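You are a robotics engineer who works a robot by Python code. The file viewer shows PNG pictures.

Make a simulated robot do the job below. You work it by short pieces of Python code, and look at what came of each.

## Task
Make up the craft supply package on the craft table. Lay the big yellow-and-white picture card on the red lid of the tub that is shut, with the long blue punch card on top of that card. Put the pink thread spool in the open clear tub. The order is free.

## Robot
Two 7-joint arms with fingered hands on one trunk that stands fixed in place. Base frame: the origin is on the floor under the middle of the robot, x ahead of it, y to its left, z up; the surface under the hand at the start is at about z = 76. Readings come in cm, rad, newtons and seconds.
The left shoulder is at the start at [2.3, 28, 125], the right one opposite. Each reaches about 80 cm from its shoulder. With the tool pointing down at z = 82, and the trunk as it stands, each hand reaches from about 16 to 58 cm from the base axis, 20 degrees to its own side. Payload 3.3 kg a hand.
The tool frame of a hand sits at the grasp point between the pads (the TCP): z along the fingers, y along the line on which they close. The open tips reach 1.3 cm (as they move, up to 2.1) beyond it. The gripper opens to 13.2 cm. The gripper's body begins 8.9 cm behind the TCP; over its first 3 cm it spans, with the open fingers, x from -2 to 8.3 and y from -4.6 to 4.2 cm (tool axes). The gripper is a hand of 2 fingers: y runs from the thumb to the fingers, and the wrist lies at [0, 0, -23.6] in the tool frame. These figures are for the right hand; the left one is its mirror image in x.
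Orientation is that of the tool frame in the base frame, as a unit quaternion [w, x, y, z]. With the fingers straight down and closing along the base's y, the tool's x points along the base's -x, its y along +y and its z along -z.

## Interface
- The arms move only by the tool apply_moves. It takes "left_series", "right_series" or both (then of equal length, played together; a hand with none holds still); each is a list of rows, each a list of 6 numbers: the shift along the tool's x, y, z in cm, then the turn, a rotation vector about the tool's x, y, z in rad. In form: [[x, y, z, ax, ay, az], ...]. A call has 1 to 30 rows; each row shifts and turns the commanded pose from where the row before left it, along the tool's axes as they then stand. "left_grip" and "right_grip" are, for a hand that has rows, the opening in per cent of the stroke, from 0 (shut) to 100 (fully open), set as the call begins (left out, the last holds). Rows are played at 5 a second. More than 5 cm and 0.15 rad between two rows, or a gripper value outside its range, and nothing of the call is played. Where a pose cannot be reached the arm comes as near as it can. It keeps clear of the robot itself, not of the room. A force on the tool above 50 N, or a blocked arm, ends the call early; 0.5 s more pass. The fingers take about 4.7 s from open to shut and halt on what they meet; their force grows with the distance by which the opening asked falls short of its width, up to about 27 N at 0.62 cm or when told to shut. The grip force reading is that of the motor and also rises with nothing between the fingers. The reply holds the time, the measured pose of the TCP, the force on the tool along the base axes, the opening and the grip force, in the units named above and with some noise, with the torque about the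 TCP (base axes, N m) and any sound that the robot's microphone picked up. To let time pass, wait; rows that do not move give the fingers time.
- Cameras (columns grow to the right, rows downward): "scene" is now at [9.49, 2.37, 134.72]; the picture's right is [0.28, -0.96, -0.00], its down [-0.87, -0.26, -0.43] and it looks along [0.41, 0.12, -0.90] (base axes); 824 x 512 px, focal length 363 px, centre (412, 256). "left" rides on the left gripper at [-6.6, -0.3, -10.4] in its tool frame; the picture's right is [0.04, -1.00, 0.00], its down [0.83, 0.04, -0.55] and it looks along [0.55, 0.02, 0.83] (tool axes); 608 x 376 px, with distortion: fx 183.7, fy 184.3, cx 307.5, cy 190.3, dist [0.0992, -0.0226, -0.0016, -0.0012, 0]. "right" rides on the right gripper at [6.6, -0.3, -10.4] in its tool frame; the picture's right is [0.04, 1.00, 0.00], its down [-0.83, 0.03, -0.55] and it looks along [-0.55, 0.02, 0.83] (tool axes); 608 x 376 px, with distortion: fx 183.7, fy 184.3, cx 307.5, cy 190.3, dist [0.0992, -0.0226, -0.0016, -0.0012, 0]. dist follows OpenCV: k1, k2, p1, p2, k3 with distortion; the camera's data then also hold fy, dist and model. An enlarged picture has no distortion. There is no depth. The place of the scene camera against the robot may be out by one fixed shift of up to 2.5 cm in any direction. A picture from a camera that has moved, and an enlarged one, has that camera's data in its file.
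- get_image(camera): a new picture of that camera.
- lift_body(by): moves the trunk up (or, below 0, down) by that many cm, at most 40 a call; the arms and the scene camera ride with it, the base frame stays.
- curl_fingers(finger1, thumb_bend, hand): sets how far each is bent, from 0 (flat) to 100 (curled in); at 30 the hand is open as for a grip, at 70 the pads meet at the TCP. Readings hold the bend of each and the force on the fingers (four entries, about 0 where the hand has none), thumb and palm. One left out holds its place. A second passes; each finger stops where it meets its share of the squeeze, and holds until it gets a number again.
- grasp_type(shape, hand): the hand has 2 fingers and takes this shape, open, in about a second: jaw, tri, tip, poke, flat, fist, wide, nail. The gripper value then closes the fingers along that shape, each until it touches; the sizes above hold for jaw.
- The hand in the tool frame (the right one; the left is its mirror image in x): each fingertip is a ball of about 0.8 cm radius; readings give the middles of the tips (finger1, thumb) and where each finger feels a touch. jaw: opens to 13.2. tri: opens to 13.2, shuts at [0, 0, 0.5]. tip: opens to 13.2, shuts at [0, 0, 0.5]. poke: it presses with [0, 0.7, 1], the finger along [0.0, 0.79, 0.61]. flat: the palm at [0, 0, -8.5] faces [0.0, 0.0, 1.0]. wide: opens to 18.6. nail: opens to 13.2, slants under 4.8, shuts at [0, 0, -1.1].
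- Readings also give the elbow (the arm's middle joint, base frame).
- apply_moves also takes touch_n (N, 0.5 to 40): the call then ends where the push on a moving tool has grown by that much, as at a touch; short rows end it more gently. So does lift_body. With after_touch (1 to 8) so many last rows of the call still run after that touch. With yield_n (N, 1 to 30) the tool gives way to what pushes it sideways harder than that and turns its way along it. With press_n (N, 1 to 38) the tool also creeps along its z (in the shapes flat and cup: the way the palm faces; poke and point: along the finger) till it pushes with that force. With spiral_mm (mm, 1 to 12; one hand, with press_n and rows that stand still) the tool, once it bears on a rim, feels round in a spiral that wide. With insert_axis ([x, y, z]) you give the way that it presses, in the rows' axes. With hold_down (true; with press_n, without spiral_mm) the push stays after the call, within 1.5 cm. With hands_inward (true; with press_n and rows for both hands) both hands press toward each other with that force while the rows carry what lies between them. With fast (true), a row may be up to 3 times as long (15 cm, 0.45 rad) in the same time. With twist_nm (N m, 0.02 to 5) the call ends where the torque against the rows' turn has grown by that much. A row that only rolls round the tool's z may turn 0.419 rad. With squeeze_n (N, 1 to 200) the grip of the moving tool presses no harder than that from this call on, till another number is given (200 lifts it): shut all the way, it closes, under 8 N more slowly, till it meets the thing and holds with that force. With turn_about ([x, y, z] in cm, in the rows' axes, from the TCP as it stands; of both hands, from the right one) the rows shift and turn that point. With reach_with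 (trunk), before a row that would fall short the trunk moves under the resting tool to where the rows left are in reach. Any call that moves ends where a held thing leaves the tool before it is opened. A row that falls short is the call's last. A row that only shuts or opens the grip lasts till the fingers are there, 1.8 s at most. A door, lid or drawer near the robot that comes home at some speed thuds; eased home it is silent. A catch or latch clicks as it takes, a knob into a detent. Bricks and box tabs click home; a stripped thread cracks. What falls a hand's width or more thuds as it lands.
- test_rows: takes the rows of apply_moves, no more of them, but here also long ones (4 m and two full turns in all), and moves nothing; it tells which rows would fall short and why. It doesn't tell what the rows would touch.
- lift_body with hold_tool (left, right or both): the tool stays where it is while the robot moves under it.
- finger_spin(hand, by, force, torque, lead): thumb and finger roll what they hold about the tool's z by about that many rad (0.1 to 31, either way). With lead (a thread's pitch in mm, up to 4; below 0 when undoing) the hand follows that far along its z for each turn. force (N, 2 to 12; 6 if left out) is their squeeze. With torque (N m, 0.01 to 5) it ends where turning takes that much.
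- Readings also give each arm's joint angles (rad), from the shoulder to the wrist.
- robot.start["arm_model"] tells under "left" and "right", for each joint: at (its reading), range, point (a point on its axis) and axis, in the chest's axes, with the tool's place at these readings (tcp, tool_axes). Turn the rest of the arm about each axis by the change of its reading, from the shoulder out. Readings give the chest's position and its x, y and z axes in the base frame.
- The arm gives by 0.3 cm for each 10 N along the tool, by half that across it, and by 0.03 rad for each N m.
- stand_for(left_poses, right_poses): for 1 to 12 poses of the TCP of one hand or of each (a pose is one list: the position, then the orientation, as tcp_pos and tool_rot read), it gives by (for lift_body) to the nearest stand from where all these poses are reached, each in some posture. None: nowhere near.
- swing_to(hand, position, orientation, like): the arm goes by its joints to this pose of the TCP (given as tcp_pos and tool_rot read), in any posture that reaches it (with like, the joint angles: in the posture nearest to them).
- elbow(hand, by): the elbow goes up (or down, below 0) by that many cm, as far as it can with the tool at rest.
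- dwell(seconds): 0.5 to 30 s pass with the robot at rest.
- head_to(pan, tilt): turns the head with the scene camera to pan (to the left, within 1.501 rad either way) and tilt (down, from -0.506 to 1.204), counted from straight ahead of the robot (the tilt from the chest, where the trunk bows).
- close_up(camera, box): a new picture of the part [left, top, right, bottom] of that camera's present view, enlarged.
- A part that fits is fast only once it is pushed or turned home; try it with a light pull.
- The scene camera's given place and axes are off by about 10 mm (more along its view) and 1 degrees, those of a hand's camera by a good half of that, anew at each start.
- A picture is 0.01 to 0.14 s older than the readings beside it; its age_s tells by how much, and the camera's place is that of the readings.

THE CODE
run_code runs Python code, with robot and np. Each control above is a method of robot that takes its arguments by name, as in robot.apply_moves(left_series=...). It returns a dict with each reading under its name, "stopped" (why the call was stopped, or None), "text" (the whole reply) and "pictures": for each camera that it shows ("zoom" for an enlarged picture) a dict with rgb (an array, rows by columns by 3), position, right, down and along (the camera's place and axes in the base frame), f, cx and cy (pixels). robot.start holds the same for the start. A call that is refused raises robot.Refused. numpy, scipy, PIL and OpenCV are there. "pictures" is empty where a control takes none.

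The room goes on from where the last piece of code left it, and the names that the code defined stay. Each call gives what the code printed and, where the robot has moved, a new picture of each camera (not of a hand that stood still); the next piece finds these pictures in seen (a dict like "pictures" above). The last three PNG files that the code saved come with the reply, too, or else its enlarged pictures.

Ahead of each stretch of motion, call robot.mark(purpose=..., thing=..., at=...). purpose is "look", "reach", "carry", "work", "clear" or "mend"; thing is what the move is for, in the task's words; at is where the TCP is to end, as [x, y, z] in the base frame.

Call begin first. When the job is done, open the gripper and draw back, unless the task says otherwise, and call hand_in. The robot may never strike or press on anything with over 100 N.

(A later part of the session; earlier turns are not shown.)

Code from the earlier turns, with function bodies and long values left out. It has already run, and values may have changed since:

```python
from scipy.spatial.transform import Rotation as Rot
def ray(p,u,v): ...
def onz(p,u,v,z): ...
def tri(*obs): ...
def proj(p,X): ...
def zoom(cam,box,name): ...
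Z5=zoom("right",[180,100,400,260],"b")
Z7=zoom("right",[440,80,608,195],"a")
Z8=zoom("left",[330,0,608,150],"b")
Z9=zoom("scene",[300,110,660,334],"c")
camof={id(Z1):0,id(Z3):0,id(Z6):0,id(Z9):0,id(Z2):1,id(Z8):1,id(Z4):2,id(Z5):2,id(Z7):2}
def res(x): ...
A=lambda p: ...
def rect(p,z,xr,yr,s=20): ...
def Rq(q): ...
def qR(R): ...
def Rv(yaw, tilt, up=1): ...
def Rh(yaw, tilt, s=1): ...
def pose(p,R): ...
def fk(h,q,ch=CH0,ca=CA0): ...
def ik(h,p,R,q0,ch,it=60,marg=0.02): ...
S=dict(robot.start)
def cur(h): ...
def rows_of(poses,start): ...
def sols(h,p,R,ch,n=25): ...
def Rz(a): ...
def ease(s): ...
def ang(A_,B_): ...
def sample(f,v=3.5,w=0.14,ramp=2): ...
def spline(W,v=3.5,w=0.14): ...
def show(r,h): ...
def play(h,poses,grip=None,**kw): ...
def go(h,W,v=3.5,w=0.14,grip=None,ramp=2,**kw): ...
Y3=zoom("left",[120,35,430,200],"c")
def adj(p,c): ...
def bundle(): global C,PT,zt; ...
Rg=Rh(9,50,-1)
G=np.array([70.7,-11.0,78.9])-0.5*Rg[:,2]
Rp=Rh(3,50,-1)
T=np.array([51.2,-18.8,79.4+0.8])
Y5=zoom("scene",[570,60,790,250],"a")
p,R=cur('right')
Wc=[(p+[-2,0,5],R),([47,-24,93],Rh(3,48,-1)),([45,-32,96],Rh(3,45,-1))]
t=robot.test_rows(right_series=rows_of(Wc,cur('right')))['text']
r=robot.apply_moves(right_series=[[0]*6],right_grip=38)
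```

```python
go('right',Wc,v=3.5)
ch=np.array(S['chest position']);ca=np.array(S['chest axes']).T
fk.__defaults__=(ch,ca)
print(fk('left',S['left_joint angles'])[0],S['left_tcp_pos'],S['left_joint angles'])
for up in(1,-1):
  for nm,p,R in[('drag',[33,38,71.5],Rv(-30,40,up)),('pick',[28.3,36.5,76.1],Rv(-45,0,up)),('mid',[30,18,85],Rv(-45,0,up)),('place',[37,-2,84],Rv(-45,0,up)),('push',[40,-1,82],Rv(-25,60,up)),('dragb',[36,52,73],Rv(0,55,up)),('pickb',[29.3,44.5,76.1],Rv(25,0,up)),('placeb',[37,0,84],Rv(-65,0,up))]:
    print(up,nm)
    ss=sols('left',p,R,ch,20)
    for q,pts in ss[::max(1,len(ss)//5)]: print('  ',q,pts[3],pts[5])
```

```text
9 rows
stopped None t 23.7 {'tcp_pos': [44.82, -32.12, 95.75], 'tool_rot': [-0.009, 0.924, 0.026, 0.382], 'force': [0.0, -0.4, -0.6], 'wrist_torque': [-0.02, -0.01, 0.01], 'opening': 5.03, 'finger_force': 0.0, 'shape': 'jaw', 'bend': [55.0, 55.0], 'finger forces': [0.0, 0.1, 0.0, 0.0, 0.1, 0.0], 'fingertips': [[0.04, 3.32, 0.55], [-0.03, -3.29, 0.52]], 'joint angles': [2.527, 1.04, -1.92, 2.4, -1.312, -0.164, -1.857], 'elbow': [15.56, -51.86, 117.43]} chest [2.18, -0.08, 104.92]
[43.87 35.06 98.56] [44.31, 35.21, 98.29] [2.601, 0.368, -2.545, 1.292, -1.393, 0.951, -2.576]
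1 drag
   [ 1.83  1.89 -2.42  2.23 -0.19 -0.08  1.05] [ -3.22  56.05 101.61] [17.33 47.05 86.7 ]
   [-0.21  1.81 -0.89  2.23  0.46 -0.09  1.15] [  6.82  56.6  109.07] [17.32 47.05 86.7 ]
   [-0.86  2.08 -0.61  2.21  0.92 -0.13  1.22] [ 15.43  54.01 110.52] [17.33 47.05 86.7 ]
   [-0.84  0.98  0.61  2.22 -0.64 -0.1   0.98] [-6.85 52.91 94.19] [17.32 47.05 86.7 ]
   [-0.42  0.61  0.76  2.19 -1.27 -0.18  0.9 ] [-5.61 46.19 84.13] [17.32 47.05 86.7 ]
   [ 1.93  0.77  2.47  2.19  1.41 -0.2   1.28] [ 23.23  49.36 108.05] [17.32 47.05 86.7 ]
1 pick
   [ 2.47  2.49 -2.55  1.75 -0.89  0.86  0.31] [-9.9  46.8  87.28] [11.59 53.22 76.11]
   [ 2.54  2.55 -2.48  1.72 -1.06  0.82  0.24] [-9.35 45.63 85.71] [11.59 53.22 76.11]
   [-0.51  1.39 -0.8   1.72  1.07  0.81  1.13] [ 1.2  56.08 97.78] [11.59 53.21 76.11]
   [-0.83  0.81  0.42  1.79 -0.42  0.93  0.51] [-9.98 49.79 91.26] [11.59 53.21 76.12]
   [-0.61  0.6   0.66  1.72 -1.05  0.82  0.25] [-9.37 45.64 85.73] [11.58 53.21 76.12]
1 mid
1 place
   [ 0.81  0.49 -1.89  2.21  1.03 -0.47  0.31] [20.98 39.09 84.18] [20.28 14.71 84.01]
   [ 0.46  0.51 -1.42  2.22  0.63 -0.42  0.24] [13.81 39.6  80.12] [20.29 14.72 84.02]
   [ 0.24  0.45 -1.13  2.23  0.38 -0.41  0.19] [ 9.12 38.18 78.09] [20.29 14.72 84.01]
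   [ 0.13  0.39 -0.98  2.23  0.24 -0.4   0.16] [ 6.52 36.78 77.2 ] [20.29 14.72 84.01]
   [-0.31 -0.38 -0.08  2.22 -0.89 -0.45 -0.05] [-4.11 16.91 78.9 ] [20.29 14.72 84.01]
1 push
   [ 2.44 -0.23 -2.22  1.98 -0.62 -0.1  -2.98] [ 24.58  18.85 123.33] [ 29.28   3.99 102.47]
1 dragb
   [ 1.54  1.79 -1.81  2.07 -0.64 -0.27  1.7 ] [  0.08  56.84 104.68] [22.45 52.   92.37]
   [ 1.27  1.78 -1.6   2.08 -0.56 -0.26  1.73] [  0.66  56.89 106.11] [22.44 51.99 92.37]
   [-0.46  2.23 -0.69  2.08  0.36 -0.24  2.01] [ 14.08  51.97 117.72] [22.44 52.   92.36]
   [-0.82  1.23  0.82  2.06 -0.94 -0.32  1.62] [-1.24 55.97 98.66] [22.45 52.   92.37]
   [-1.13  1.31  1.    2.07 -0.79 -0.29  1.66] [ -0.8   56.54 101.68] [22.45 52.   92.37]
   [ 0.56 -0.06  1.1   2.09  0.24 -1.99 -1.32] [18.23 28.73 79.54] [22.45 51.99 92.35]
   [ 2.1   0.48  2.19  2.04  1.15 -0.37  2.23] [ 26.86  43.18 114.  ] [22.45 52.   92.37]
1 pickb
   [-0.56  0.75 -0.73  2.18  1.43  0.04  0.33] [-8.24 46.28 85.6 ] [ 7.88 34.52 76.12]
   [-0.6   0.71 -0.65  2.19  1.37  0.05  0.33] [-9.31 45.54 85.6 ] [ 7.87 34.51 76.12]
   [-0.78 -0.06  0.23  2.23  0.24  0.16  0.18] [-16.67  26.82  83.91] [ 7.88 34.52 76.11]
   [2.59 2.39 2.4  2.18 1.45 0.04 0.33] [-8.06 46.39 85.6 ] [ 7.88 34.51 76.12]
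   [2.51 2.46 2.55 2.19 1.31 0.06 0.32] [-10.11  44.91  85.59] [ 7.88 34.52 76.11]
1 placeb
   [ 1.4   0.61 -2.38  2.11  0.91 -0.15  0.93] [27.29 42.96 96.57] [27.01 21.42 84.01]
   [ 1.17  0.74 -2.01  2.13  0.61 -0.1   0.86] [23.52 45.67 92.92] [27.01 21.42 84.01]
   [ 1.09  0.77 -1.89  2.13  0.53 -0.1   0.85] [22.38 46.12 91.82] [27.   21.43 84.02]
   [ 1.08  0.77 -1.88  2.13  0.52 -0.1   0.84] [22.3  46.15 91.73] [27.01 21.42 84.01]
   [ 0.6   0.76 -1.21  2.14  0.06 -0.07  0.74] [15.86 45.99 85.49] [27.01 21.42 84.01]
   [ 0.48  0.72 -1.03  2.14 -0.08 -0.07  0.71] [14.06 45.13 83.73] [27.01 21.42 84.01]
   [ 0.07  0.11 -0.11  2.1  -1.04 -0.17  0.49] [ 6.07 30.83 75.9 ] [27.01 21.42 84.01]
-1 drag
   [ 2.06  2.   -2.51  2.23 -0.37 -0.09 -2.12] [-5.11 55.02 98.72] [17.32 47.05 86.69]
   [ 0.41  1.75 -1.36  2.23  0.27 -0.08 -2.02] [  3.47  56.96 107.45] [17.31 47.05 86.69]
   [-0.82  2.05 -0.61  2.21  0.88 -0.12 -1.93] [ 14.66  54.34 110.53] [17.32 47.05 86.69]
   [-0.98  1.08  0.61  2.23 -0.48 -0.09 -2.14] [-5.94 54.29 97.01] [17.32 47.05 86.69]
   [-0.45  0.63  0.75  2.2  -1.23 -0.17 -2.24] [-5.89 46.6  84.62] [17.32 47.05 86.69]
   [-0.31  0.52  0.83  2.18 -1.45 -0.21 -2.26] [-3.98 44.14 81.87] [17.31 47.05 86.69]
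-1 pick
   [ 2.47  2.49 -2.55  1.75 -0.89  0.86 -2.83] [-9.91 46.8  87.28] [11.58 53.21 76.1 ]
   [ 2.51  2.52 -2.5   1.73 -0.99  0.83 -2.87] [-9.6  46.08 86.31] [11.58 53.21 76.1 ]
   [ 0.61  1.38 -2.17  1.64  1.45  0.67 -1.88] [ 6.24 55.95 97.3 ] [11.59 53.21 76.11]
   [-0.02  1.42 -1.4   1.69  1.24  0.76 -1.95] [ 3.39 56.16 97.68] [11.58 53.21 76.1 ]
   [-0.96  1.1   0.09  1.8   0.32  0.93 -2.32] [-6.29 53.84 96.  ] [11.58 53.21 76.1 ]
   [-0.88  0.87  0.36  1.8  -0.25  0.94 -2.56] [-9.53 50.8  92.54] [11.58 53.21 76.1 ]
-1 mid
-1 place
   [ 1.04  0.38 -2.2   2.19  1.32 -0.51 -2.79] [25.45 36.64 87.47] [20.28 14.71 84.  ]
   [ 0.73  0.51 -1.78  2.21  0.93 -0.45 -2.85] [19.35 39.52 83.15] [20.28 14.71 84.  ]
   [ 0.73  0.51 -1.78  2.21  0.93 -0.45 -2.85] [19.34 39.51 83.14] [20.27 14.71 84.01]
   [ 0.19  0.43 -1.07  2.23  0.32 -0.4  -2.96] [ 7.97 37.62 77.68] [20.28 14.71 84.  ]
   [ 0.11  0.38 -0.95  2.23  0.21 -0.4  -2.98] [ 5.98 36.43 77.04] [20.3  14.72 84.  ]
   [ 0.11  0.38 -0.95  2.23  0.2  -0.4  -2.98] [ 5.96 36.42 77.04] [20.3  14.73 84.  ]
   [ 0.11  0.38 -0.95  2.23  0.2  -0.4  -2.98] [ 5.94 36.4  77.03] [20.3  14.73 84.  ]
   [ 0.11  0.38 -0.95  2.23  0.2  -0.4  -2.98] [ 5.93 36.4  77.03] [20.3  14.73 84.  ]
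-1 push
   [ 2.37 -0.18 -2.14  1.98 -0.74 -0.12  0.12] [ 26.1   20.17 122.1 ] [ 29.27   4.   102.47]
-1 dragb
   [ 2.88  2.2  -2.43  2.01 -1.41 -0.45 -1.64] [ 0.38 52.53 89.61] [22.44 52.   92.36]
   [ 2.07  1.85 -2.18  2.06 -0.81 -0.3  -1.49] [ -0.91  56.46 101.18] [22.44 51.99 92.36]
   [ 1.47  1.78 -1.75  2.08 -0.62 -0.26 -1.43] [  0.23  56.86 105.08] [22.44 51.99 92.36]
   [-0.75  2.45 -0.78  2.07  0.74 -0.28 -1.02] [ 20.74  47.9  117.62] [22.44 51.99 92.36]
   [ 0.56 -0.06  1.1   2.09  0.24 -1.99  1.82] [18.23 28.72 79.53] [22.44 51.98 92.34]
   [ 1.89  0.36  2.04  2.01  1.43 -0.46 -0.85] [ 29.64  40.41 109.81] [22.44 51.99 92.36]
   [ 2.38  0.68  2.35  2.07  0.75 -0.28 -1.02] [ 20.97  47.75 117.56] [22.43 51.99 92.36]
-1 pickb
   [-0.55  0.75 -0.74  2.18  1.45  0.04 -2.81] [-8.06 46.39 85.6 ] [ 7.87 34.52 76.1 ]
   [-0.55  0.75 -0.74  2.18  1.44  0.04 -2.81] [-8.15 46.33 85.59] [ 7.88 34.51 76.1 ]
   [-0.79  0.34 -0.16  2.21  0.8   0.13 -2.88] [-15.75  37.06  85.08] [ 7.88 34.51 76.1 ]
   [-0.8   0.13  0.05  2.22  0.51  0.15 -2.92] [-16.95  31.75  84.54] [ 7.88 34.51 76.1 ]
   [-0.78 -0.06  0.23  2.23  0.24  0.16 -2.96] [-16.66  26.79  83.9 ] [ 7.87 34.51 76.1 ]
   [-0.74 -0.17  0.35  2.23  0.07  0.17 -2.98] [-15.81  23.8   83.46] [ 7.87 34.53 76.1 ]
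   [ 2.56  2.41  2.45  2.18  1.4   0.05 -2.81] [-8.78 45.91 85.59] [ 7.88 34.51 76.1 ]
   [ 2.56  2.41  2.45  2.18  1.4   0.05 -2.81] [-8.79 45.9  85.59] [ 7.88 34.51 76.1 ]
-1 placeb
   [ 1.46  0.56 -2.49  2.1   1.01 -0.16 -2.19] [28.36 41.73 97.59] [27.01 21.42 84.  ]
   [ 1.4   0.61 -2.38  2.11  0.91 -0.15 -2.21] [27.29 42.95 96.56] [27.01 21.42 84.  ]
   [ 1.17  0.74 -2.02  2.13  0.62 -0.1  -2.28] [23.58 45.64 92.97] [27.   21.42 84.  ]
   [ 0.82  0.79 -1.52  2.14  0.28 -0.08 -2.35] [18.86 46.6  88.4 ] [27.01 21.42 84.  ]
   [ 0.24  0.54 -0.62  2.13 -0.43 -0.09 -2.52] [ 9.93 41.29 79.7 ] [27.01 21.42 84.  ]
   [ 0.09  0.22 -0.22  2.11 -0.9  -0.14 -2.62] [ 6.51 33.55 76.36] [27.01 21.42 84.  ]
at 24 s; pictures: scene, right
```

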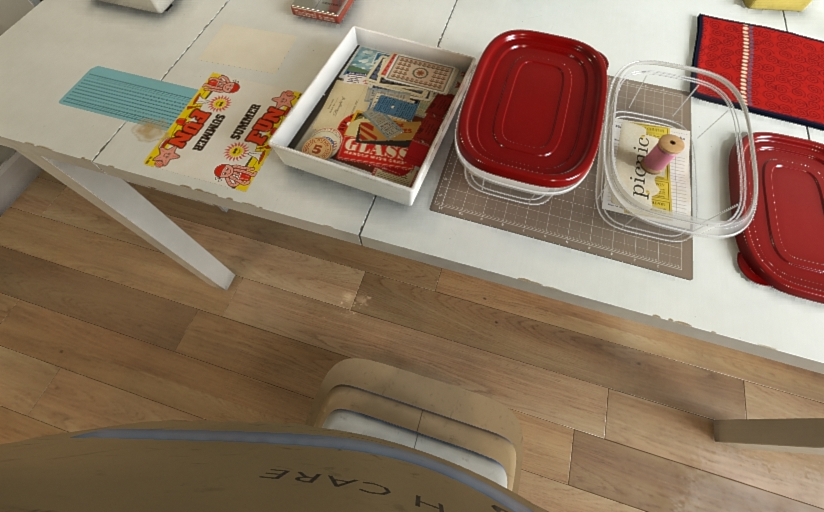

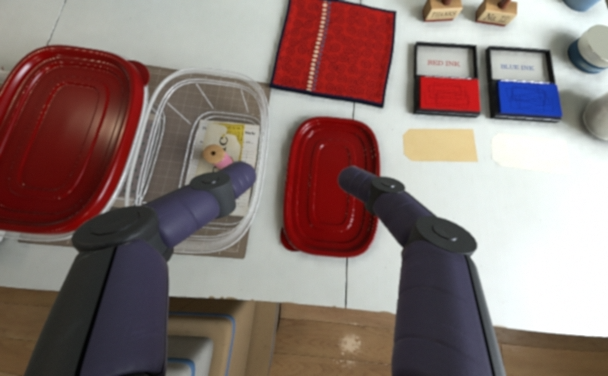

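```python
p0,R0=cur('left');Rd=Rh(0,90,-1)
P=[(p0+(np.array([42.7,43.8,78.5])-p0)*s,Rh(180*s,90)) for s in np.linspace(0,1,5)[1:]]
P+=[([42.7,43.8,77.2],Rd),([32.5,43.8,77.5],Rd),([30,43,81],Rd),([23,41.5,79],Rv(-55,35)),([24,40,76.1],Rv(-50,0)),([28.3,36.5,76.1],Rv(-50,0)),([29,35,81],Rv(-52,0)),([35,27,88],Rv(-58,0)),([37,15,88],Rv(-58,0)),([37,3,87.5],Rv(-52,0)),([37,-2,83.7],Rv(-50,0)),([33.5,-2,83.7],Rv(-50,0)),([38,-2,85.7],Rv(-50,0)),([34,12,87],Rv(-60,0)),([28,30,83],Rv(-50,0)),([24,42,76.1],Rv(0,0)),([29.3,44.5,76.1],Rv(20,0)),([34,40,85],Rv(0,0)),([40,20,88],Rv(-45,0)),([37,0,84],Rv(-70,0))]
print(len(P),robot.test_rows(left_series=rows_of(P,cur('left')))['text'])
for nm,p,R in[('v1',[42.7,43.8,77.2],Rd),('v2',[32.5,43.8,77.5],Rd)]:
    print(nm)
    for q,pts in sols('left',p,R,ch,40): print('  ',q,pts[3],pts[5])
```

```text
24 left hand would fall short: row 8, 9, 10, 11, 13, 14, 15, 16, 17, 18, 19, 20, 21, 22, 23, 24 (row 8: joint 3, 5 at its end (1 is at the shoulder); short by 6.1 cm and 0.908 rad; another posture of the arm reaches the last pose; with reach_with the robot looks for a place from which the rows are in reach)
left fingertips at the last pose, as now bent (base frame): [[37.1, -0.5, 91.5], [37.1, -0.5, 76.6]]
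v1
   [ 2.21  0.8  -2.47  1.52 -1.1   0.4   0.65] [ 23.24  47.37 114.45] [ 42.7   43.79 100.84]
   [ 2.2   0.81 -2.44  1.51 -1.13  0.39  0.63] [ 23.23  47.55 114.11] [ 42.7   43.79 100.84]
   [ 2.06  0.88 -2.15  1.46 -1.33  0.28  0.55] [ 23.16  48.65 111.43] [ 42.7   43.79 100.84]
   [ 1.99  0.9  -2.03  1.44 -1.4   0.23  0.51] [ 23.18  48.96 110.28] [ 42.7   43.79 100.84]
   [ 1.98  0.9  -2.02  1.44 -1.41  0.22  0.51] [ 23.18  48.98 110.2 ] [ 42.7   43.8  100.84]
   [ 1.96  0.9  -1.99  1.43 -1.43  0.21  0.5 ] [ 23.2   49.03 109.93] [ 42.7   43.79 100.84]
   [ 1.96  0.9  -1.97  1.43 -1.43  0.21  0.5 ] [ 23.2   49.05 109.83] [ 42.7   43.79 100.84]
   [-0.77  2.55  0.21  1.6  -0.65  0.55  0.86] [ 23.99  43.63 118.82] [ 42.69  43.8  100.84]
   [-0.77  2.55  0.21  1.6  -0.65  0.55  0.86] [ 23.99  43.63 118.81] [ 42.69  43.8  100.84]
   [-0.77  2.55  0.22  1.6  -0.65  0.55  0.86] [ 24.    43.63 118.81] [ 42.7   43.79 100.84]
   [-0.77  2.55  0.22  1.6  -0.65  0.55  0.86] [ 24.    43.63 118.81] [ 42.7   43.79 100.84]
   [-0.77  2.55  0.22  1.6  -0.65  0.55  0.86] [ 24.    43.63 118.81] [ 42.7   43.79 100.84]
   [-0.79  2.5   0.3   1.59 -0.75  0.53  0.82] [ 23.78  44.49 118.09] [ 42.7   43.79 100.84]
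   [-0.89  2.38  0.57  1.54 -1.02  0.44  0.69] [ 23.33  46.75 115.45] [ 42.7   43.79 100.84]
   [-0.91  2.36  0.62  1.53 -1.06  0.42  0.67] [ 23.29  47.06 114.97] [ 42.7   43.79 100.84]
   [-1.13  2.25  1.07  1.44 -1.38  0.25  0.52] [ 23.17  48.86 110.66] [ 42.7   43.79 100.84]
   [-1.13  2.25  1.07  1.44 -1.38  0.25  0.52] [ 23.17  48.86 110.66] [ 42.7   43.79 100.84]
   [ 1.85 -0.14  1.76  1.43  1.43  0.21  1.86] [ 32.49  26.35 109.83] [ 42.68  43.79 100.84]
   [2.19 0.01 2.37 1.59 0.76 0.52 1.55] [ 29.77  29.93 117.99] [ 42.7   43.79 100.84]
   [2.26 0.07 2.52 1.61 0.56 0.57 1.46] [ 28.8   31.59 119.44] [ 42.7   43.79 100.84]
   [2.27 0.09 2.54 1.62 0.52 0.57 1.44] [ 28.62  31.94 119.66] [ 42.71  43.79 100.84]
   [2.27 0.09 2.55 1.62 0.52 0.57 1.44] [ 28.61  31.96 119.67] [ 42.7   43.79 100.84]
   [2.27 0.09 2.55 1.62 0.52 0.57 1.44] [ 28.61  31.96 119.67] [ 42.7   43.79 100.84]
v2
   [ 2.3   1.18 -2.28  2.01 -1.38  0.17  0.76] [ 15.26  53.9  111.34] [ 32.5   43.79 101.14]
   [ 2.26  1.19 -2.21  2.01 -1.41  0.16  0.76] [ 15.27  54.03 110.79] [ 32.5   43.79 101.14]
   [-0.47  2.55 -0.13  2.08 -0.44  0.34  0.96] [ 18.66  44.43 123.76] [ 32.5   43.8  101.14]
   [-0.47  2.55 -0.13  2.08 -0.44  0.34  0.96] [ 18.66  44.43 123.76] [ 32.5   43.79 101.14]
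   [-0.49  2.27  0.18  2.06 -0.86  0.29  0.86] [ 16.37  49.77 119.49] [ 32.5   43.79 101.14]
   [-0.49  2.26  0.19  2.06 -0.88  0.28  0.86] [ 16.3   49.97 119.25] [ 32.5   43.79 101.14]
   [-0.49  2.25  0.2   2.06 -0.89  0.28  0.86] [ 16.26  50.06 119.15] [ 32.5   43.79 101.14]
   [-0.89  1.95  0.94  2.01 -1.42  0.16  0.76] [ 15.27  54.05 110.69] [ 32.5   43.79 101.14]
   [-0.9   1.95  0.94  2.01 -1.42  0.16  0.76] [ 15.27  54.05 110.68] [ 32.5   43.79 101.14]
   [ 1.85 -0.24  1.68  2.    1.44  0.15  1.37] [ 32.16  23.71 110.28] [ 32.5   43.79 101.14]
   [ 1.95 -0.22  1.8   2.02  1.31  0.19  1.35] [ 31.65  24.04 112.66] [ 32.5   43.79 101.14]
   [ 1.99 -0.21  1.85  2.02  1.25  0.2   1.34] [ 31.39  24.26 113.64] [ 32.5   43.79 101.14]
   [ 2.15 -0.16  2.05  2.05  1.01  0.26  1.3 ] [ 30.03  25.7  117.47] [ 32.5   43.79 101.14]
   [ 2.28 -0.08  2.23  2.06  0.77  0.3   1.25] [ 28.39  27.81 120.59] [ 32.5   43.79 101.14]
   [ 2.35 -0.02  2.33  2.07  0.64  0.32  1.21] [ 27.31  29.33 122.11] [ 32.5   43.79 101.14]
   [2.49 0.14 2.54 2.08 0.32 0.35 1.14] [ 24.68  33.36 124.52] [ 32.49  43.79 101.14]
   [2.49 0.14 2.55 2.08 0.32 0.35 1.14] [ 24.66  33.4  124.53] [ 32.5   43.79 101.14]
at 24 s; pictures: scene
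```

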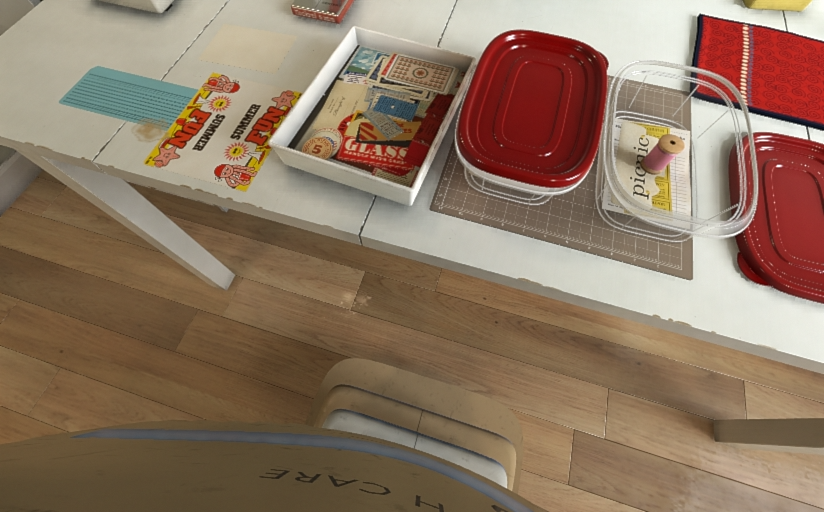

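```python
def jpath(qa,qb,n=9):
    for s in np.linspace(0,1,n):
        P,R,pts,_=fk('left',np.array(qa)+(np.array(qb)-qa)*s);print('   ',P,'z',R[:,2],'y',R[:,1],'el',pts[3],'wr',pts[5])
qa,e,_=ik('left',np.array([30,44,84.]),Rd,[2.3,1.18,-2.28,2.01,-1.38,0.17,0.76],ch);print(qa,e)
for seed in([-0.83,0.81,0.42,1.79,-0.42,0.93,0.51],[-0.5,1.3,-0.8,1.7,1.0,0.8,1.1]):
    qb,e,_=ik('left',np.array([21,41,80.]),Rv(-50,0),seed,ch);print(qb,e);jpath(qa,qb)
qn=np.array(S['left_joint angles'])
for seed in([-0.84,0.98,0.61,2.22,-0.64,-0.1,0.98],[-0.2,1.8,-0.9,2.2,0.46,-0.1,1.15]):
    qb,e,_=ik('left',np.array([24,41,80.]),Rv(-35,30),seed,ch);print(qb,e);jpath(qn,qb)
```

```text
[ 2.74  1.15 -2.53  2.12 -1.45  0.36  0.79] 0.011040841664079669
[-1.13  0.84  0.72  1.73 -0.59  1.22  0.41] 0.002845606763238796
    [30.   44.   84.01] z [ 0. -0. -1.] y [-0. -1.  0.] el [ 11.93  53.78 115.58] wr [ 30.    43.99 107.64]
    [30.29 34.58 80.72] z [-0.13 -0.23 -0.97] y [-0.17 -0.95  0.25] el [ 16.87  52.9  112.17] wr [ 33.37  39.94 103.54]
    [28.39 24.85 78.91] z [-0.28 -0.49 -0.83] y [-0.24 -0.8   0.55] el [ 19.89  52.12 106.42] wr [35.12 36.37 98.42]
    [26.18 17.   79.7 ] z [-0.38 -0.73 -0.56] y [-0.18 -0.54  0.82] el [19.95 51.51 99.45] wr [35.25 34.31 93.  ]
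    [25.72 13.11 82.01] z [-0.34 -0.91 -0.23] y [-0.05 -0.23  0.97] el [16.6  51.11 92.81] wr [33.85 34.63 87.47]
    [27.15 14.4  83.32] z [-0.14 -0.99  0.06] y [0.04 0.05 1.  ] el [10.23 50.91 88.19] wr [30.49 37.75 81.97]
    [28.16 20.69 82.19] z [ 0.16 -0.97  0.2 ] y [0.05 0.21 0.98] el [ 1.99 50.86 86.97] wr [24.37 43.53 77.44]
    [26.15 30.41 79.98] z [ 0.45 -0.88  0.17] y [0.01 0.19 0.98] el [-6.28 50.86 89.9 ] wr [15.46 51.11 76.01]
    [21. 41. 80.] z [ 0.64 -0.77  0.  ] y [-0.  0.  1.] el [-12.47  50.8   96.75] wr [ 5.81 59.11 80.  ]
[-1.13  1.38 -0.31  1.57  1.45  1.05  1.46] 0.24274520082471046
    [30.   44.   84.01] z [ 0. -0. -1.] y [-0. -1.  0.] el [ 11.93  53.78 115.58] wr [ 30.    43.99 107.64]
    [32.27 32.17 78.86] z [-0.05 -0.39 -0.92] y [-0.   -0.92  0.39] el [ 15.46  53.93 110.85] wr [ 33.35  41.46 100.56]
    [33.2  22.95 77.2 ] z [-0.05 -0.72 -0.69] y [ 0.09 -0.69  0.72] el [ 16.42  54.15 105.31] wr [34.36 40.03 93.5 ]
    [34.58 18.73 77.51] z [ 0.06 -0.91 -0.4 ] y [ 0.22 -0.38  0.9 ] el [ 14.88  54.44 100.24] wr [33.27 40.35 86.98]
    [35.97 19.99 77.66] z [ 0.25 -0.96 -0.16] y [ 0.28 -0.08  0.96] el [11.49 54.77 96.66] wr [30.16 42.59 81.36]
    [35.65 25.26 77.05] z [ 0.45 -0.89 -0.01] y [0.25 0.11 0.96] el [ 7.24 55.14 95.1 ] wr [25.1  46.41 77.29]
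    [32.6  31.99 76.66] z [ 0.59 -0.8   0.05] y [0.16 0.18 0.97] el [ 3.17 55.53 95.55] wr [18.62 51.02 75.52]
    [27.34 37.71 77.57] z [ 0.66 -0.75  0.05] y [0.07 0.13 0.99] el [ 0.14 55.9  97.53] wr [11.83 55.51 76.44]
    [21.05 41.02 79.85] z [ 0.64 -0.77  0.01] y [-0.01  0.01  1.  ] el [ -1.4   56.24 100.22] wr [ 5.91 59.17 79.65]
[-1.13  0.63  1.2   2.28 -0.9   0.44  0.84] 0.0020559888368733045
    [43.87 35.06 98.56] z [ 0.  0. -1.] y [-0.  1.  0.] el [ 21.87  36.77 126.01] wr [ 43.84  35.01 122.19]
    [38.89 20.14 85.69] z [-0.32 -0.23 -0.92] y [-0.07  0.97 -0.22] el [ 29.01  36.86 116.45] wr [ 46.54  25.58 107.38]
    [30.18  7.9  81.92] z [-0.57 -0.49 -0.66] y [-0.32  0.87 -0.37] el [ 31.31  37.45 105.09] wr [43.62 19.39 97.6 ]
    [25.4   0.98 85.17] z [-0.62 -0.73 -0.29] y [-0.66  0.69 -0.3 ] el [28.61 38.57 93.99] wr [40.05 18.19 92.08]
    [26.97  0.82 88.91] z [-0.42 -0.91  0.06] y [-0.91  0.42  0.03] el [21.4  40.16 85.17] wr [36.86 22.24 87.6 ]
    [31.22  7.18 88.22] z [-0.03 -0.98  0.22] y [-0.86  0.13  0.49] el [10.98 42.04 80.41] wr [31.85 30.24 83.06]
    [32.69 18.13 83.63] z [ 0.39 -0.91  0.12] y [-0.51 -0.11  0.85] el [-0.54 43.96 80.88] wr [23.53 39.73 80.77]
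    [29.34 30.54 79.68] z [ 0.65 -0.74 -0.17] y [-0.02 -0.24  0.97] el [-10.56  45.68  86.64] wr [13.89 47.97 83.69]
    [24. 41. 80.] z [ 0.71 -0.5  -0.5 ] y [ 0.41 -0.29  0.87] el [-16.68  47.01  96.37] wr [ 7.24 52.74 91.83]
[-0.21  2.06 -1.53  2.27  1.13  0.42  1.03] 0.002115859967983462
    [43.87 35.06 98.56] z [ 0.  0. -1.] y [-0.  1.  0.] el [ 21.87  36.77 126.01] wr [ 43.84  35.01 122.19]
    [42.38 30.76 83.73] z [-0.18 -0.27 -0.94] y [-0.24  0.94 -0.23] el [ 25.94  42.17 117.34] wr [ 46.7   37.19 106.06]
    [37.11 25.59 73.58] z [-0.27 -0.56 -0.78] y [-0.61  0.73 -0.31] el [ 25.48  47.02 108.37] wr [43.42 38.83 92.12]
    [31.62 22.04 68.65] z [-0.2  -0.79 -0.58] y [-0.92  0.35 -0.16] el [ 21.05  51.1  101.43] wr [36.26 40.75 82.33]
    [27.75 21.97 67.27] z [ 0.01 -0.91 -0.42] y [-0.98 -0.1   0.18] el [14.34 54.23 98.23] wr [27.42 43.39 77.26]
    [25.27 25.69 67.91] z [ 0.28 -0.89 -0.37] y [-0.72 -0.45  0.53] el [ 7.71 56.25 99.33] wr [18.7  46.64 76.68]
    [23.52 31.77 70.37] z [ 0.5  -0.77 -0.4 ] y [-0.28 -0.59  0.76] el [  3.46  57.05 103.95] wr [11.67 49.85 79.92]
    [22.82 37.67 74.71] z [ 0.64 -0.61 -0.46] y [ 0.13 -0.51  0.85] el [  3.14  56.58 110.21] wr [ 7.66 52.14 85.65]
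    [24. 41. 80.] z [ 0.71 -0.5  -0.5 ] y [ 0.41 -0.29  0.87] el [  7.04  54.83 115.63] wr [ 7.24 52.74 91.83]
at 24 s; pictures: none, as the robot has not moved
```

```python
import time,itertools
p0,R0=cur('left')
PRE=[(p0+(np.array([42.7,43.8,78.5])-p0)*s,Rh(180*s,90)) for s in np.linspace(0,1,4)[1:]]+[([32.5,43.8,77.5],Rd),([31,43,80.5],Rd)]
POST=[([24,39,76.1],Rv(-50,0)),([28.3,36.5,76.1],Rv(-50,0)),([29,35,81],Rv(-52,0)),([36,27,88],Rv(-60,0)),([38,15,88],Rv(-60,0)),([37,3,87.5],Rv(-52,0)),([37,-2,83.7],Rv(-50,0)),([33.5,-2,83.7],Rv(-50,0)),([38,-2,85.7],Rv(-50,0))]
def tst(P,h='left'):
    return robot.test_rows(**{h+'_series':rows_of(P,cur(h))})['text'].split('\n')[0][:210]
t0=time.time()
for m in [[([28,38,81],Rv(-80,45)),([25,38,78],Rv(-65,10))],
          [([30,36,84],Rv(-90,45)),([26,34,82],Rv(-80,5))],
          [([30,34,84],Rv(-70,45)),([27,32,83],Rv(-65,5))],
          [([32,38,85],Rv(-60,45)),([30,36,85],Rv(-55,0))],
          [([34,38,85],Rv(-70,45)),([34,34,86],Rv(-65,0)),([24,37,83],Rv(-55,0))],
          [([27,36,80],Rv(-90,50)),([24,32,76],Rv(-85,10))],
          [([26,38,78],Rv(-100,60)),([23,32,74],Rv(-90,20))],
          ]:
    print(len(PRE+m),tst(PRE+m+POST),round(time.time()-t0,1))
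```

```text
7 left hand would fall short: row 12, 13, 14, 15, 16 (row 12: joint 1, 3 at its end (1 is at the shoulder); short by 12.3 cm and 0.0 rad; another posture of the arm reaches the last pose; with reach_with the robo 0.4
7 left hand would fall short: row 8 (row 8: joint 3 at its end (1 is at the shoulder); short by 5.6 cm and 0.367 rad; another posture of the arm reaches the last pose; with reach_with the robot looks for a place  1.4
7 left hand would fall short: row 12, 13, 14, 15, 16 (row 12: joint 1, 3 at its end (1 is at the shoulder); short by 12.3 cm and 0.0 rad; another posture of the arm reaches the last pose; with reach_with the robo 1.9
7 left hand would fall short: row 12, 13, 14, 15, 16 (row 12: joint 1, 3 at its end (1 is at the shoulder); short by 12.3 cm and 0.0 rad; another posture of the arm reaches the last pose; with reach_with the robo 2.3
8 left hand would fall short: row 13, 14, 15, 16, 17 (row 13: joint 1, 3 at its end (1 is at the shoulder); short by 12.2 cm and 0.0 rad; another posture of the arm reaches the last pose; with reach_with the robo 2.8
7 every row is in reach 3.2
7 every row is in reach 3.6
at 24 s; pictures: scene
```

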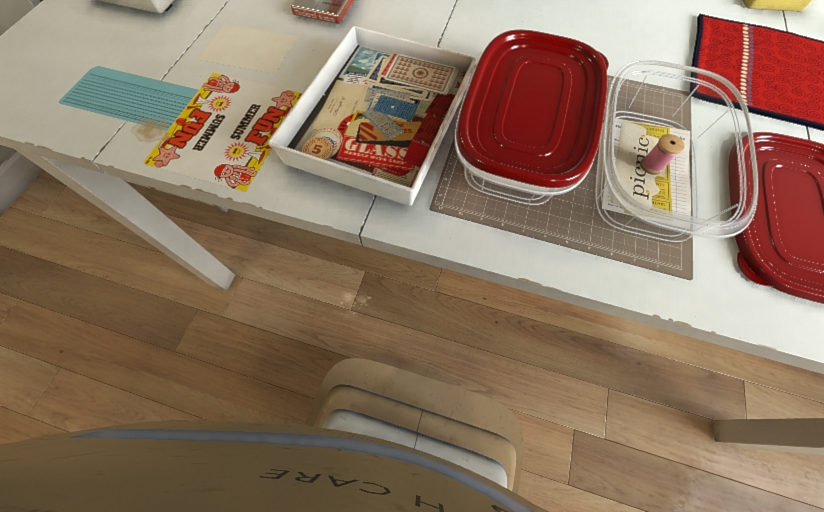

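```python
camof[id(Y5)]=0
pT=np.array([51.09,-19.09,81.08]);RT=Rq([-0.011,0.94,0.024,0.34])
for nm,uv in[('blockA',(521,328)),('blockB',(585,337)),('blockC',(630,341)),('blockD',(643,297)),('bracket',(520,258)),('wristlow',(700,305)),('wristtop',(680,88)),('knuckle',(330,218)),('knuckle2',(342,172))]:
    o,d=ray(A(Y5),*uv);o=RT.T@(o-pT);d=RT.T@d
    print(nm,[o+d*(y-o[1])/d[1] for y in(-4.5,-2,0,2,4)])
print('box rim',tri((A(Z9),39,241),(A(Z8),38,263),(A(Z7),188,172),(A(Y3),476,260)),tri((A(Z9),268,324),(A(Z8),210,267),(A(Z5),505,49)))
zoom("scene",[0,100,300,290],"a");zoom("scene",[430,120,650,257],"b")
```

```text
blockA [array([ -4.57,  -4.5 , -17.64]), array([ -4.26,  -2.  , -13.36]), array([-4.  ,  0.  , -9.93]), array([-3.75,  2.  , -6.51]), array([-3.5 ,  4.  , -3.09])]
blockB [array([ -4.68,  -4.5 , -20.23]), array([ -4.38,  -2.  , -16.31]), array([ -4.14,   0.  , -13.17]), array([ -3.9 ,   2.  , -10.04]), array([-3.66,  4.  , -6.9 ])]
blockC [array([ -4.69,  -4.5 , -21.76]), array([ -4.4 ,  -2.  , -18.05]), array([ -4.16,   0.  , -15.08]), array([ -3.92,   2.  , -12.12]), array([-3.68,  4.  , -9.15])]
blockD [array([ -3.66,  -4.5 , -21.56]), array([ -3.21,  -2.  , -17.82]), array([ -2.86,   0.  , -14.83]), array([ -2.51,   2.  , -11.85]), array([-2.15,  4.  , -8.86])]
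bracket [array([ -2.63,  -4.5 , -16.35]), array([ -2.05,  -2.  , -11.89]), array([-1.58,  0.  , -8.32]), array([-1.11,  2.  , -4.75]), array([-0.64,  4.  , -1.19])]
wristlow [array([ -3.8,  -4.5, -23.3]), array([ -3.38,  -2.  , -19.8 ]), array([ -3.05,   0.  , -17.01]), array([ -2.71,   2.  , -14.21]), array([ -2.37,   4.  , -11.42])]
wristtop [array([  1.31,  -4.5 , -19.82]), array([  2.44,  -2.  , -15.85]), array([  3.35,   0.  , -12.67]), array([ 4.25,  2.  , -9.48]), array([ 5.16,  4.  , -6.3 ])]
knuckle [array([-0.71, -4.5 , -2.92]), array([ 0.14, -2.  ,  3.41]), array([0.82, 0.  , 8.48]), array([ 1.51,  2.  , 13.54]), array([ 2.19,  4.  , 18.6 ])]
knuckle2 [array([ 1.15, -4.5 , -2.53]), array([ 2.26, -2.  ,  3.85]), array([3.15, 0.  , 8.96]), array([ 4.04,  2.  , 14.07]), array([ 4.92,  4.  , 19.17])]
box rim (array([37.86, 26.53, 79.98]), [0.13, 0.08, 0.06, 0.15]) (array([36.45,  7.63, 79.29]), [0.48, 0.09, 0.45])
at 24 s; pictures: a.png, b.png
```

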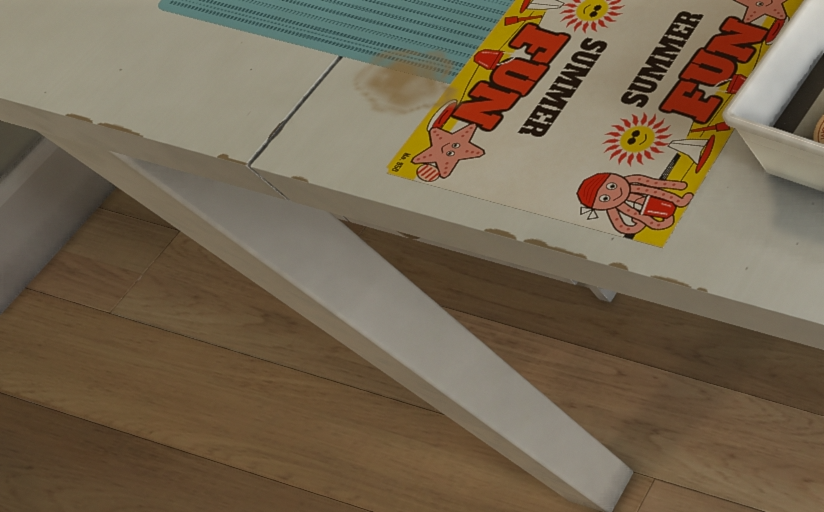

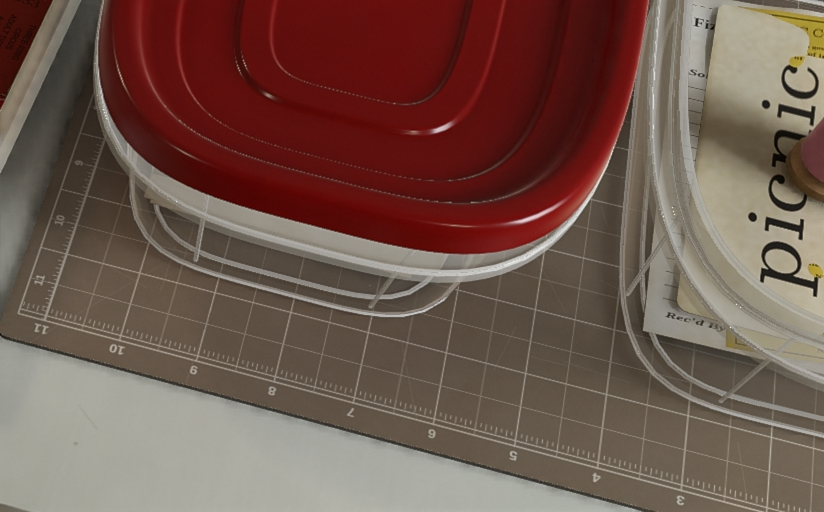

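```python
p0,R0=cur('left');D=np.array([44.0,43.8,78.1])
P=sample(lambda s:(p0+(D-p0)*s,Rh(180*s,90)),w=0.145);print(len(P))
t=tst(P);print(t)
if t.startswith('every'):
    robot.mark(purpose="reach",thing="big yellow-and-white picture card and long blue punch card",at=[44,43.8,77.3])
    play('left',P,grip=88)
    Y7=zoom("scene",[30,30,330,220],"a");Y8=zoom("left",[100,60,520,320],"b")
```

```text
24
every row is in reach
stopped None t 29.6 {'tcp_pos': [43.96, 43.91, 78.23], 'tool_rot': [0.0, 1.0, 0.001, 0.001], 'force': [-0.8, -0.3, -0.3], 'wrist_torque': [0.01, 0.06, 0.01], 'opening': 11.4, 'finger_force': 0.1, 'shape': 'jaw', 'bend': [35.0, 36.0], 'finger forces': [0.0, 0.0, 0.1, 0.1, 0.1, 0.0], 'fingertips': [[0.0, 6.62, 0.57], [-0.06, -6.63, 0.34]], 'joint angles': [2.061, 0.852, -2.124, 1.415, -1.365, 0.291, 0.525], 'elbow': [23.87, 48.29, 111.87]} chest [2.22, 0.06, 105.01]
at 30 s; pictures: scene, left, a.png, b.png
```

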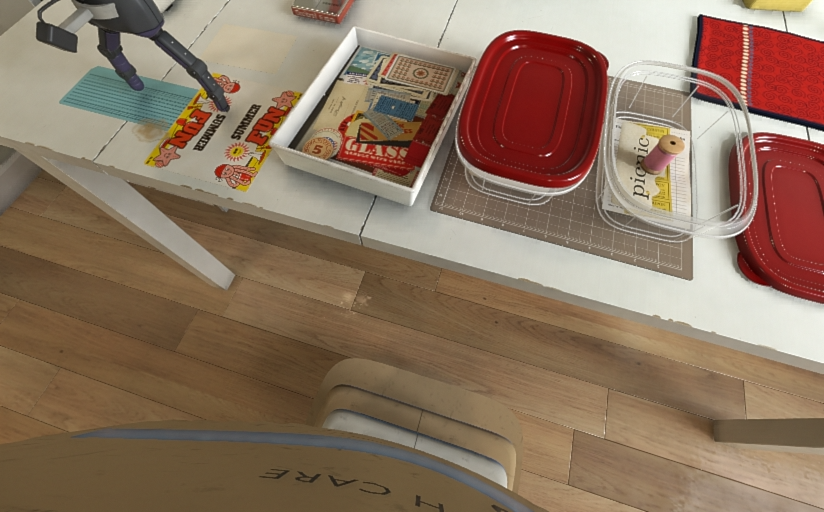

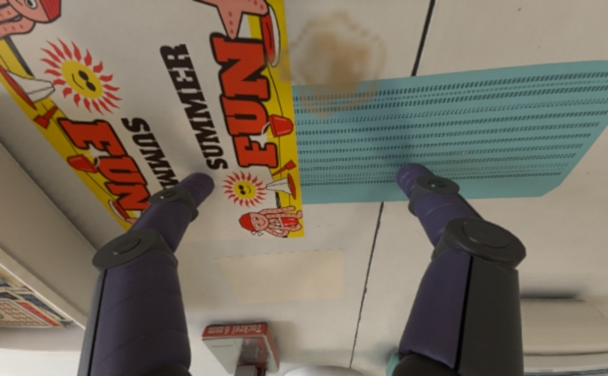

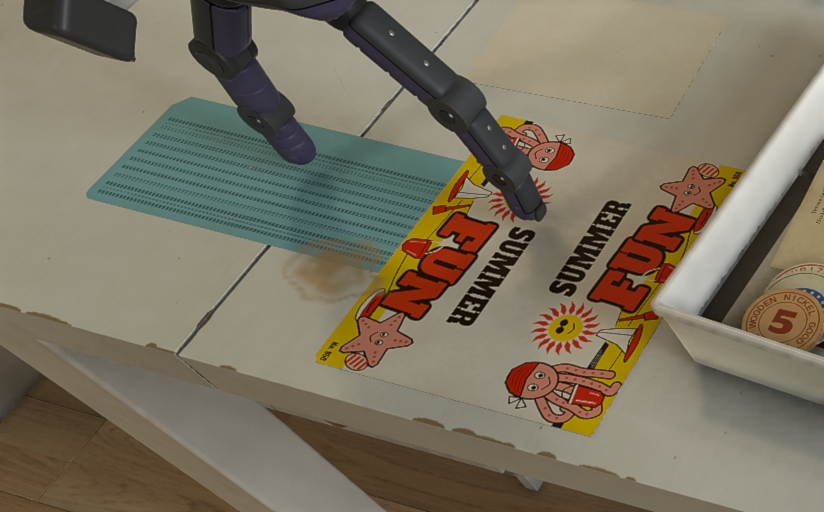

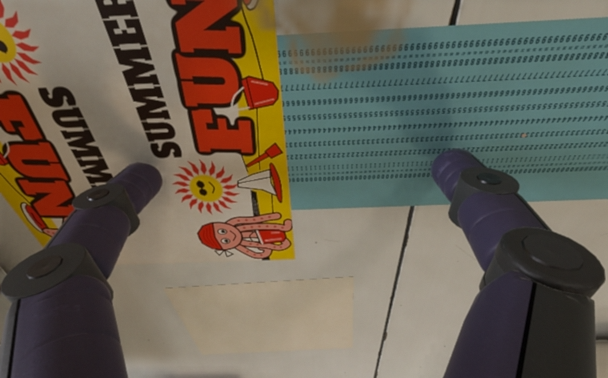

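```python
camof.update({id(Y7):0,id(Y8):1});L3=seen['left'];camof[id(L3)]=1
pL3,RL3=cur('left')
def Rx(a): return Rot.from_rotvec([a,0,0]).as_matrix()
p,R=cur('left')
r=play('left',[(p+[0,0,-0.2*i],Rd@Rx(-0.0173*min(1,i/2))) for i in range(1,10)],touch_n=2.5)
Y9=zoom("scene",[100,50,260,150],"a")
```

```text
stopped stopped in row 6 (left hand): the force on the tool changed by as much as was asked; the commanded pose now lies on the row's line, as far along as the tool got t 31.3 {'tcp_pos': [44.08, 43.6, 77.49], 'tool_rot': [0.008, 1.0, 0.001, 0.0], 'force': [-0.5, -0.7, 2.7], 'wrist_torque': [0.17, -0.01, 0.02], 'opening': 11.67, 'finger_force': 0.1, 'shape': 'jaw', 'bend': [35.0, 35.0], 'finger forces': [0.0, 0.0, 0.0, 0.0, 2.4, 0.0], 'fingertips': [[0.0, 6.62, 0.57], [0.02, -6.72, 0.45]], 'touch': [None, [0.14, -7.25, 1.34]], 'joint angles': [2.037, 0.853, -2.122, 1.398, -1.347, 0.3, 0.513], 'elbow': [24.15, 48.34, 111.23]} chest [2.2, 0.03, 105.02]
at 31 s; pictures: scene, left, a.png
```

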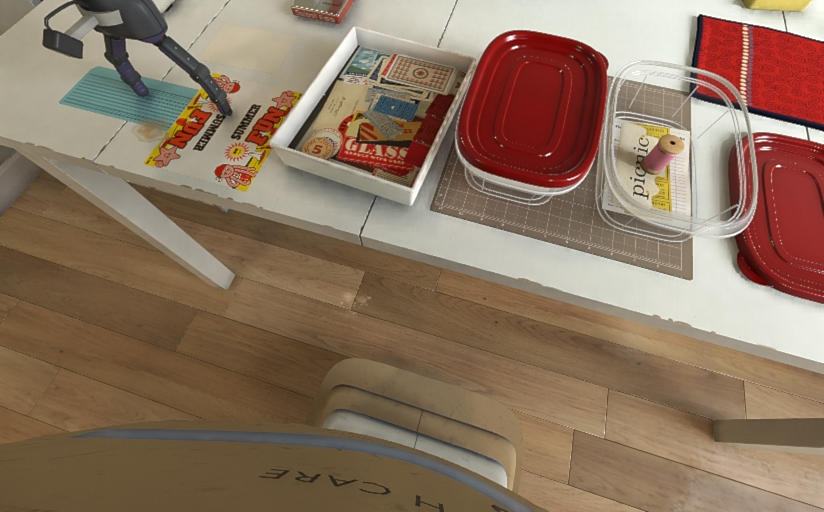

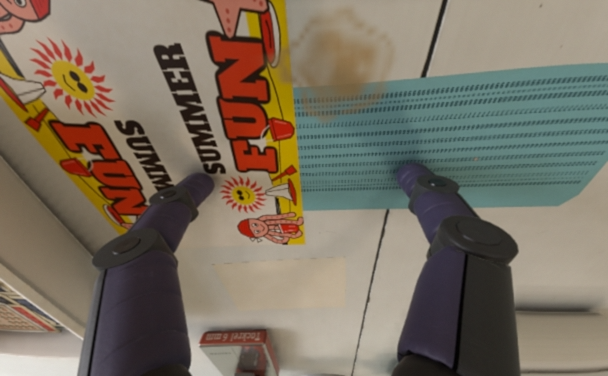

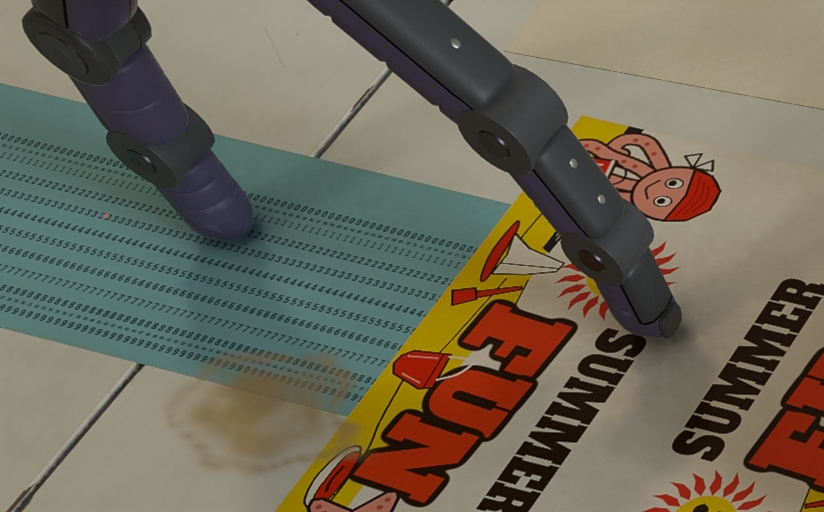

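```python
robot.mark(purpose="work",thing="picture card and blue punch card, slid to the table edge",at=[38.2,44.4,77.3])
p,R=cur('left')
xs=[0,0,-0.5,-1.3,-2.1,-2.8];ys=[0.2,0.6,0.8,0.8,0.8,0.8]
r=play('left',[(p+[x,y,0],Rd@Rx(-0.002)) for x,y in zip(xs,ys)],grip=100,press_n=4.5)
Y9=zoom("scene",[30,30,330,220],"a")
```

```text
stopped None t 33.1 {'tcp_pos': [41.22, 44.58, 77.17], 'tool_rot': [0.001, 1.0, -0.002, 0.0], 'force': [1.6, -0.7, 4.8], 'wrist_torque': [0.01, 0.02, 0.07], 'opening': 13.17, 'finger_force': 0.1, 'shape': 'jaw', 'bend': [29.0, 30.0], 'finger forces': [2.1, 0.1, 0.0, 0.0, 2.3, 0.0], 'fingertips': [[0.02, 7.38, 0.44], [0.02, -7.49, 0.47]], 'touch': [[-0.03, 7.38, 1.17], [-0.02, -7.51, 1.12]], 'joint angles': [2.066, 0.96, -2.108, 1.559, -1.372, 0.232, 0.553], 'elbow': [21.64, 50.24, 110.68]} chest [2.2, 0.04, 105.02]
at 33 s; pictures: scene, left, a.png
```

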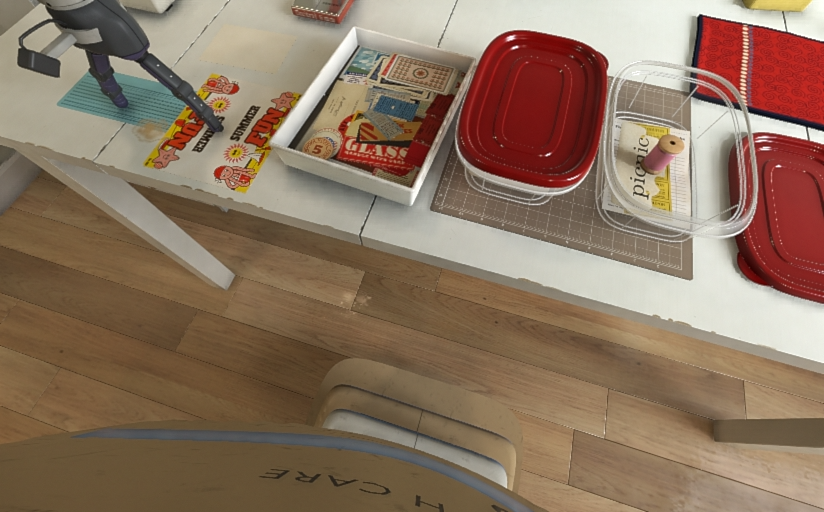

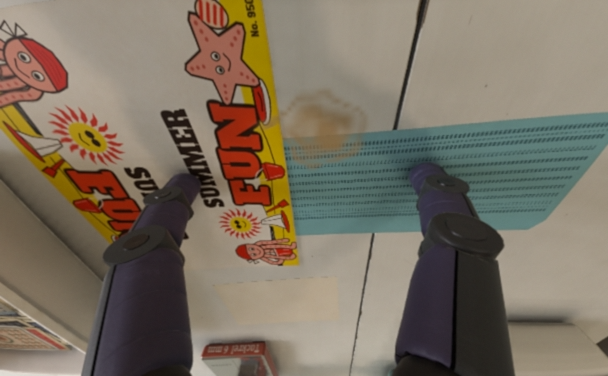

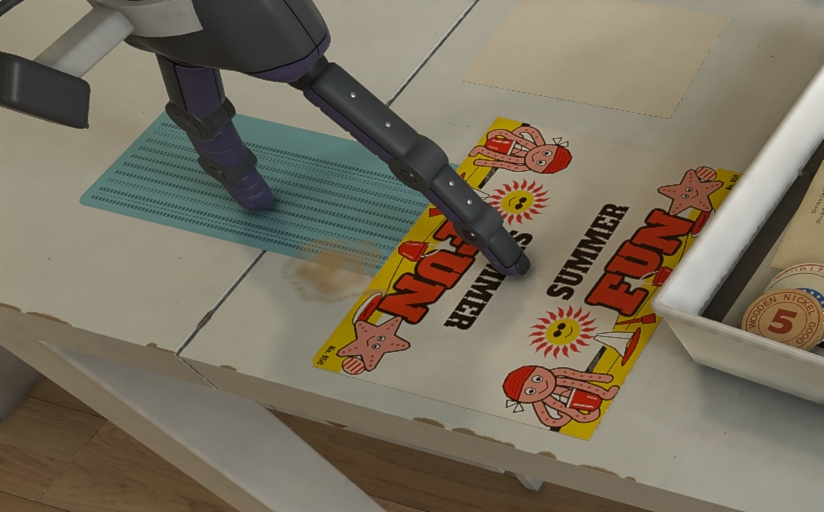

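```python
camof[id(Y9)]=0
p,R=cur('left')
r=play('left',[(p+[x,0,0],Rd@Rx(-0.002)) for x in(-0.3,-0.7,-1.0)],press_n=4.5)
Y10=zoom("scene",[30,30,330,220],"a");camof[id(Y10)]=0
```

```text
stopped None t 34.2 {'tcp_pos': [40.17, 44.59, 77.21], 'tool_rot': [0.0, 1.0, 0.001, 0.002], 'force': [1.4, 0.0, 5.1], 'wrist_torque': [0.03, -0.01, -0.03], 'opening': 13.17, 'finger_force': 0.0, 'shape': 'jaw', 'bend': [30.0, 30.0], 'finger forces': [1.9, 0.1, 0.0, 0.0, 2.4, 0.0], 'fingertips': [[0.01, 7.34, 0.51], [-0.11, -7.39, 0.51]], 'touch': [[-0.02, 7.29, 1.27], [-0.04, -7.36, 1.24]], 'joint angles': [2.077, 0.995, -2.1, 1.618, -1.384, 0.213, 0.585], 'elbow': [20.97, 51.36, 111.15]} chest [2.19, 0.04, 105.02]
at 34 s; pictures: scene, left, a.png
```

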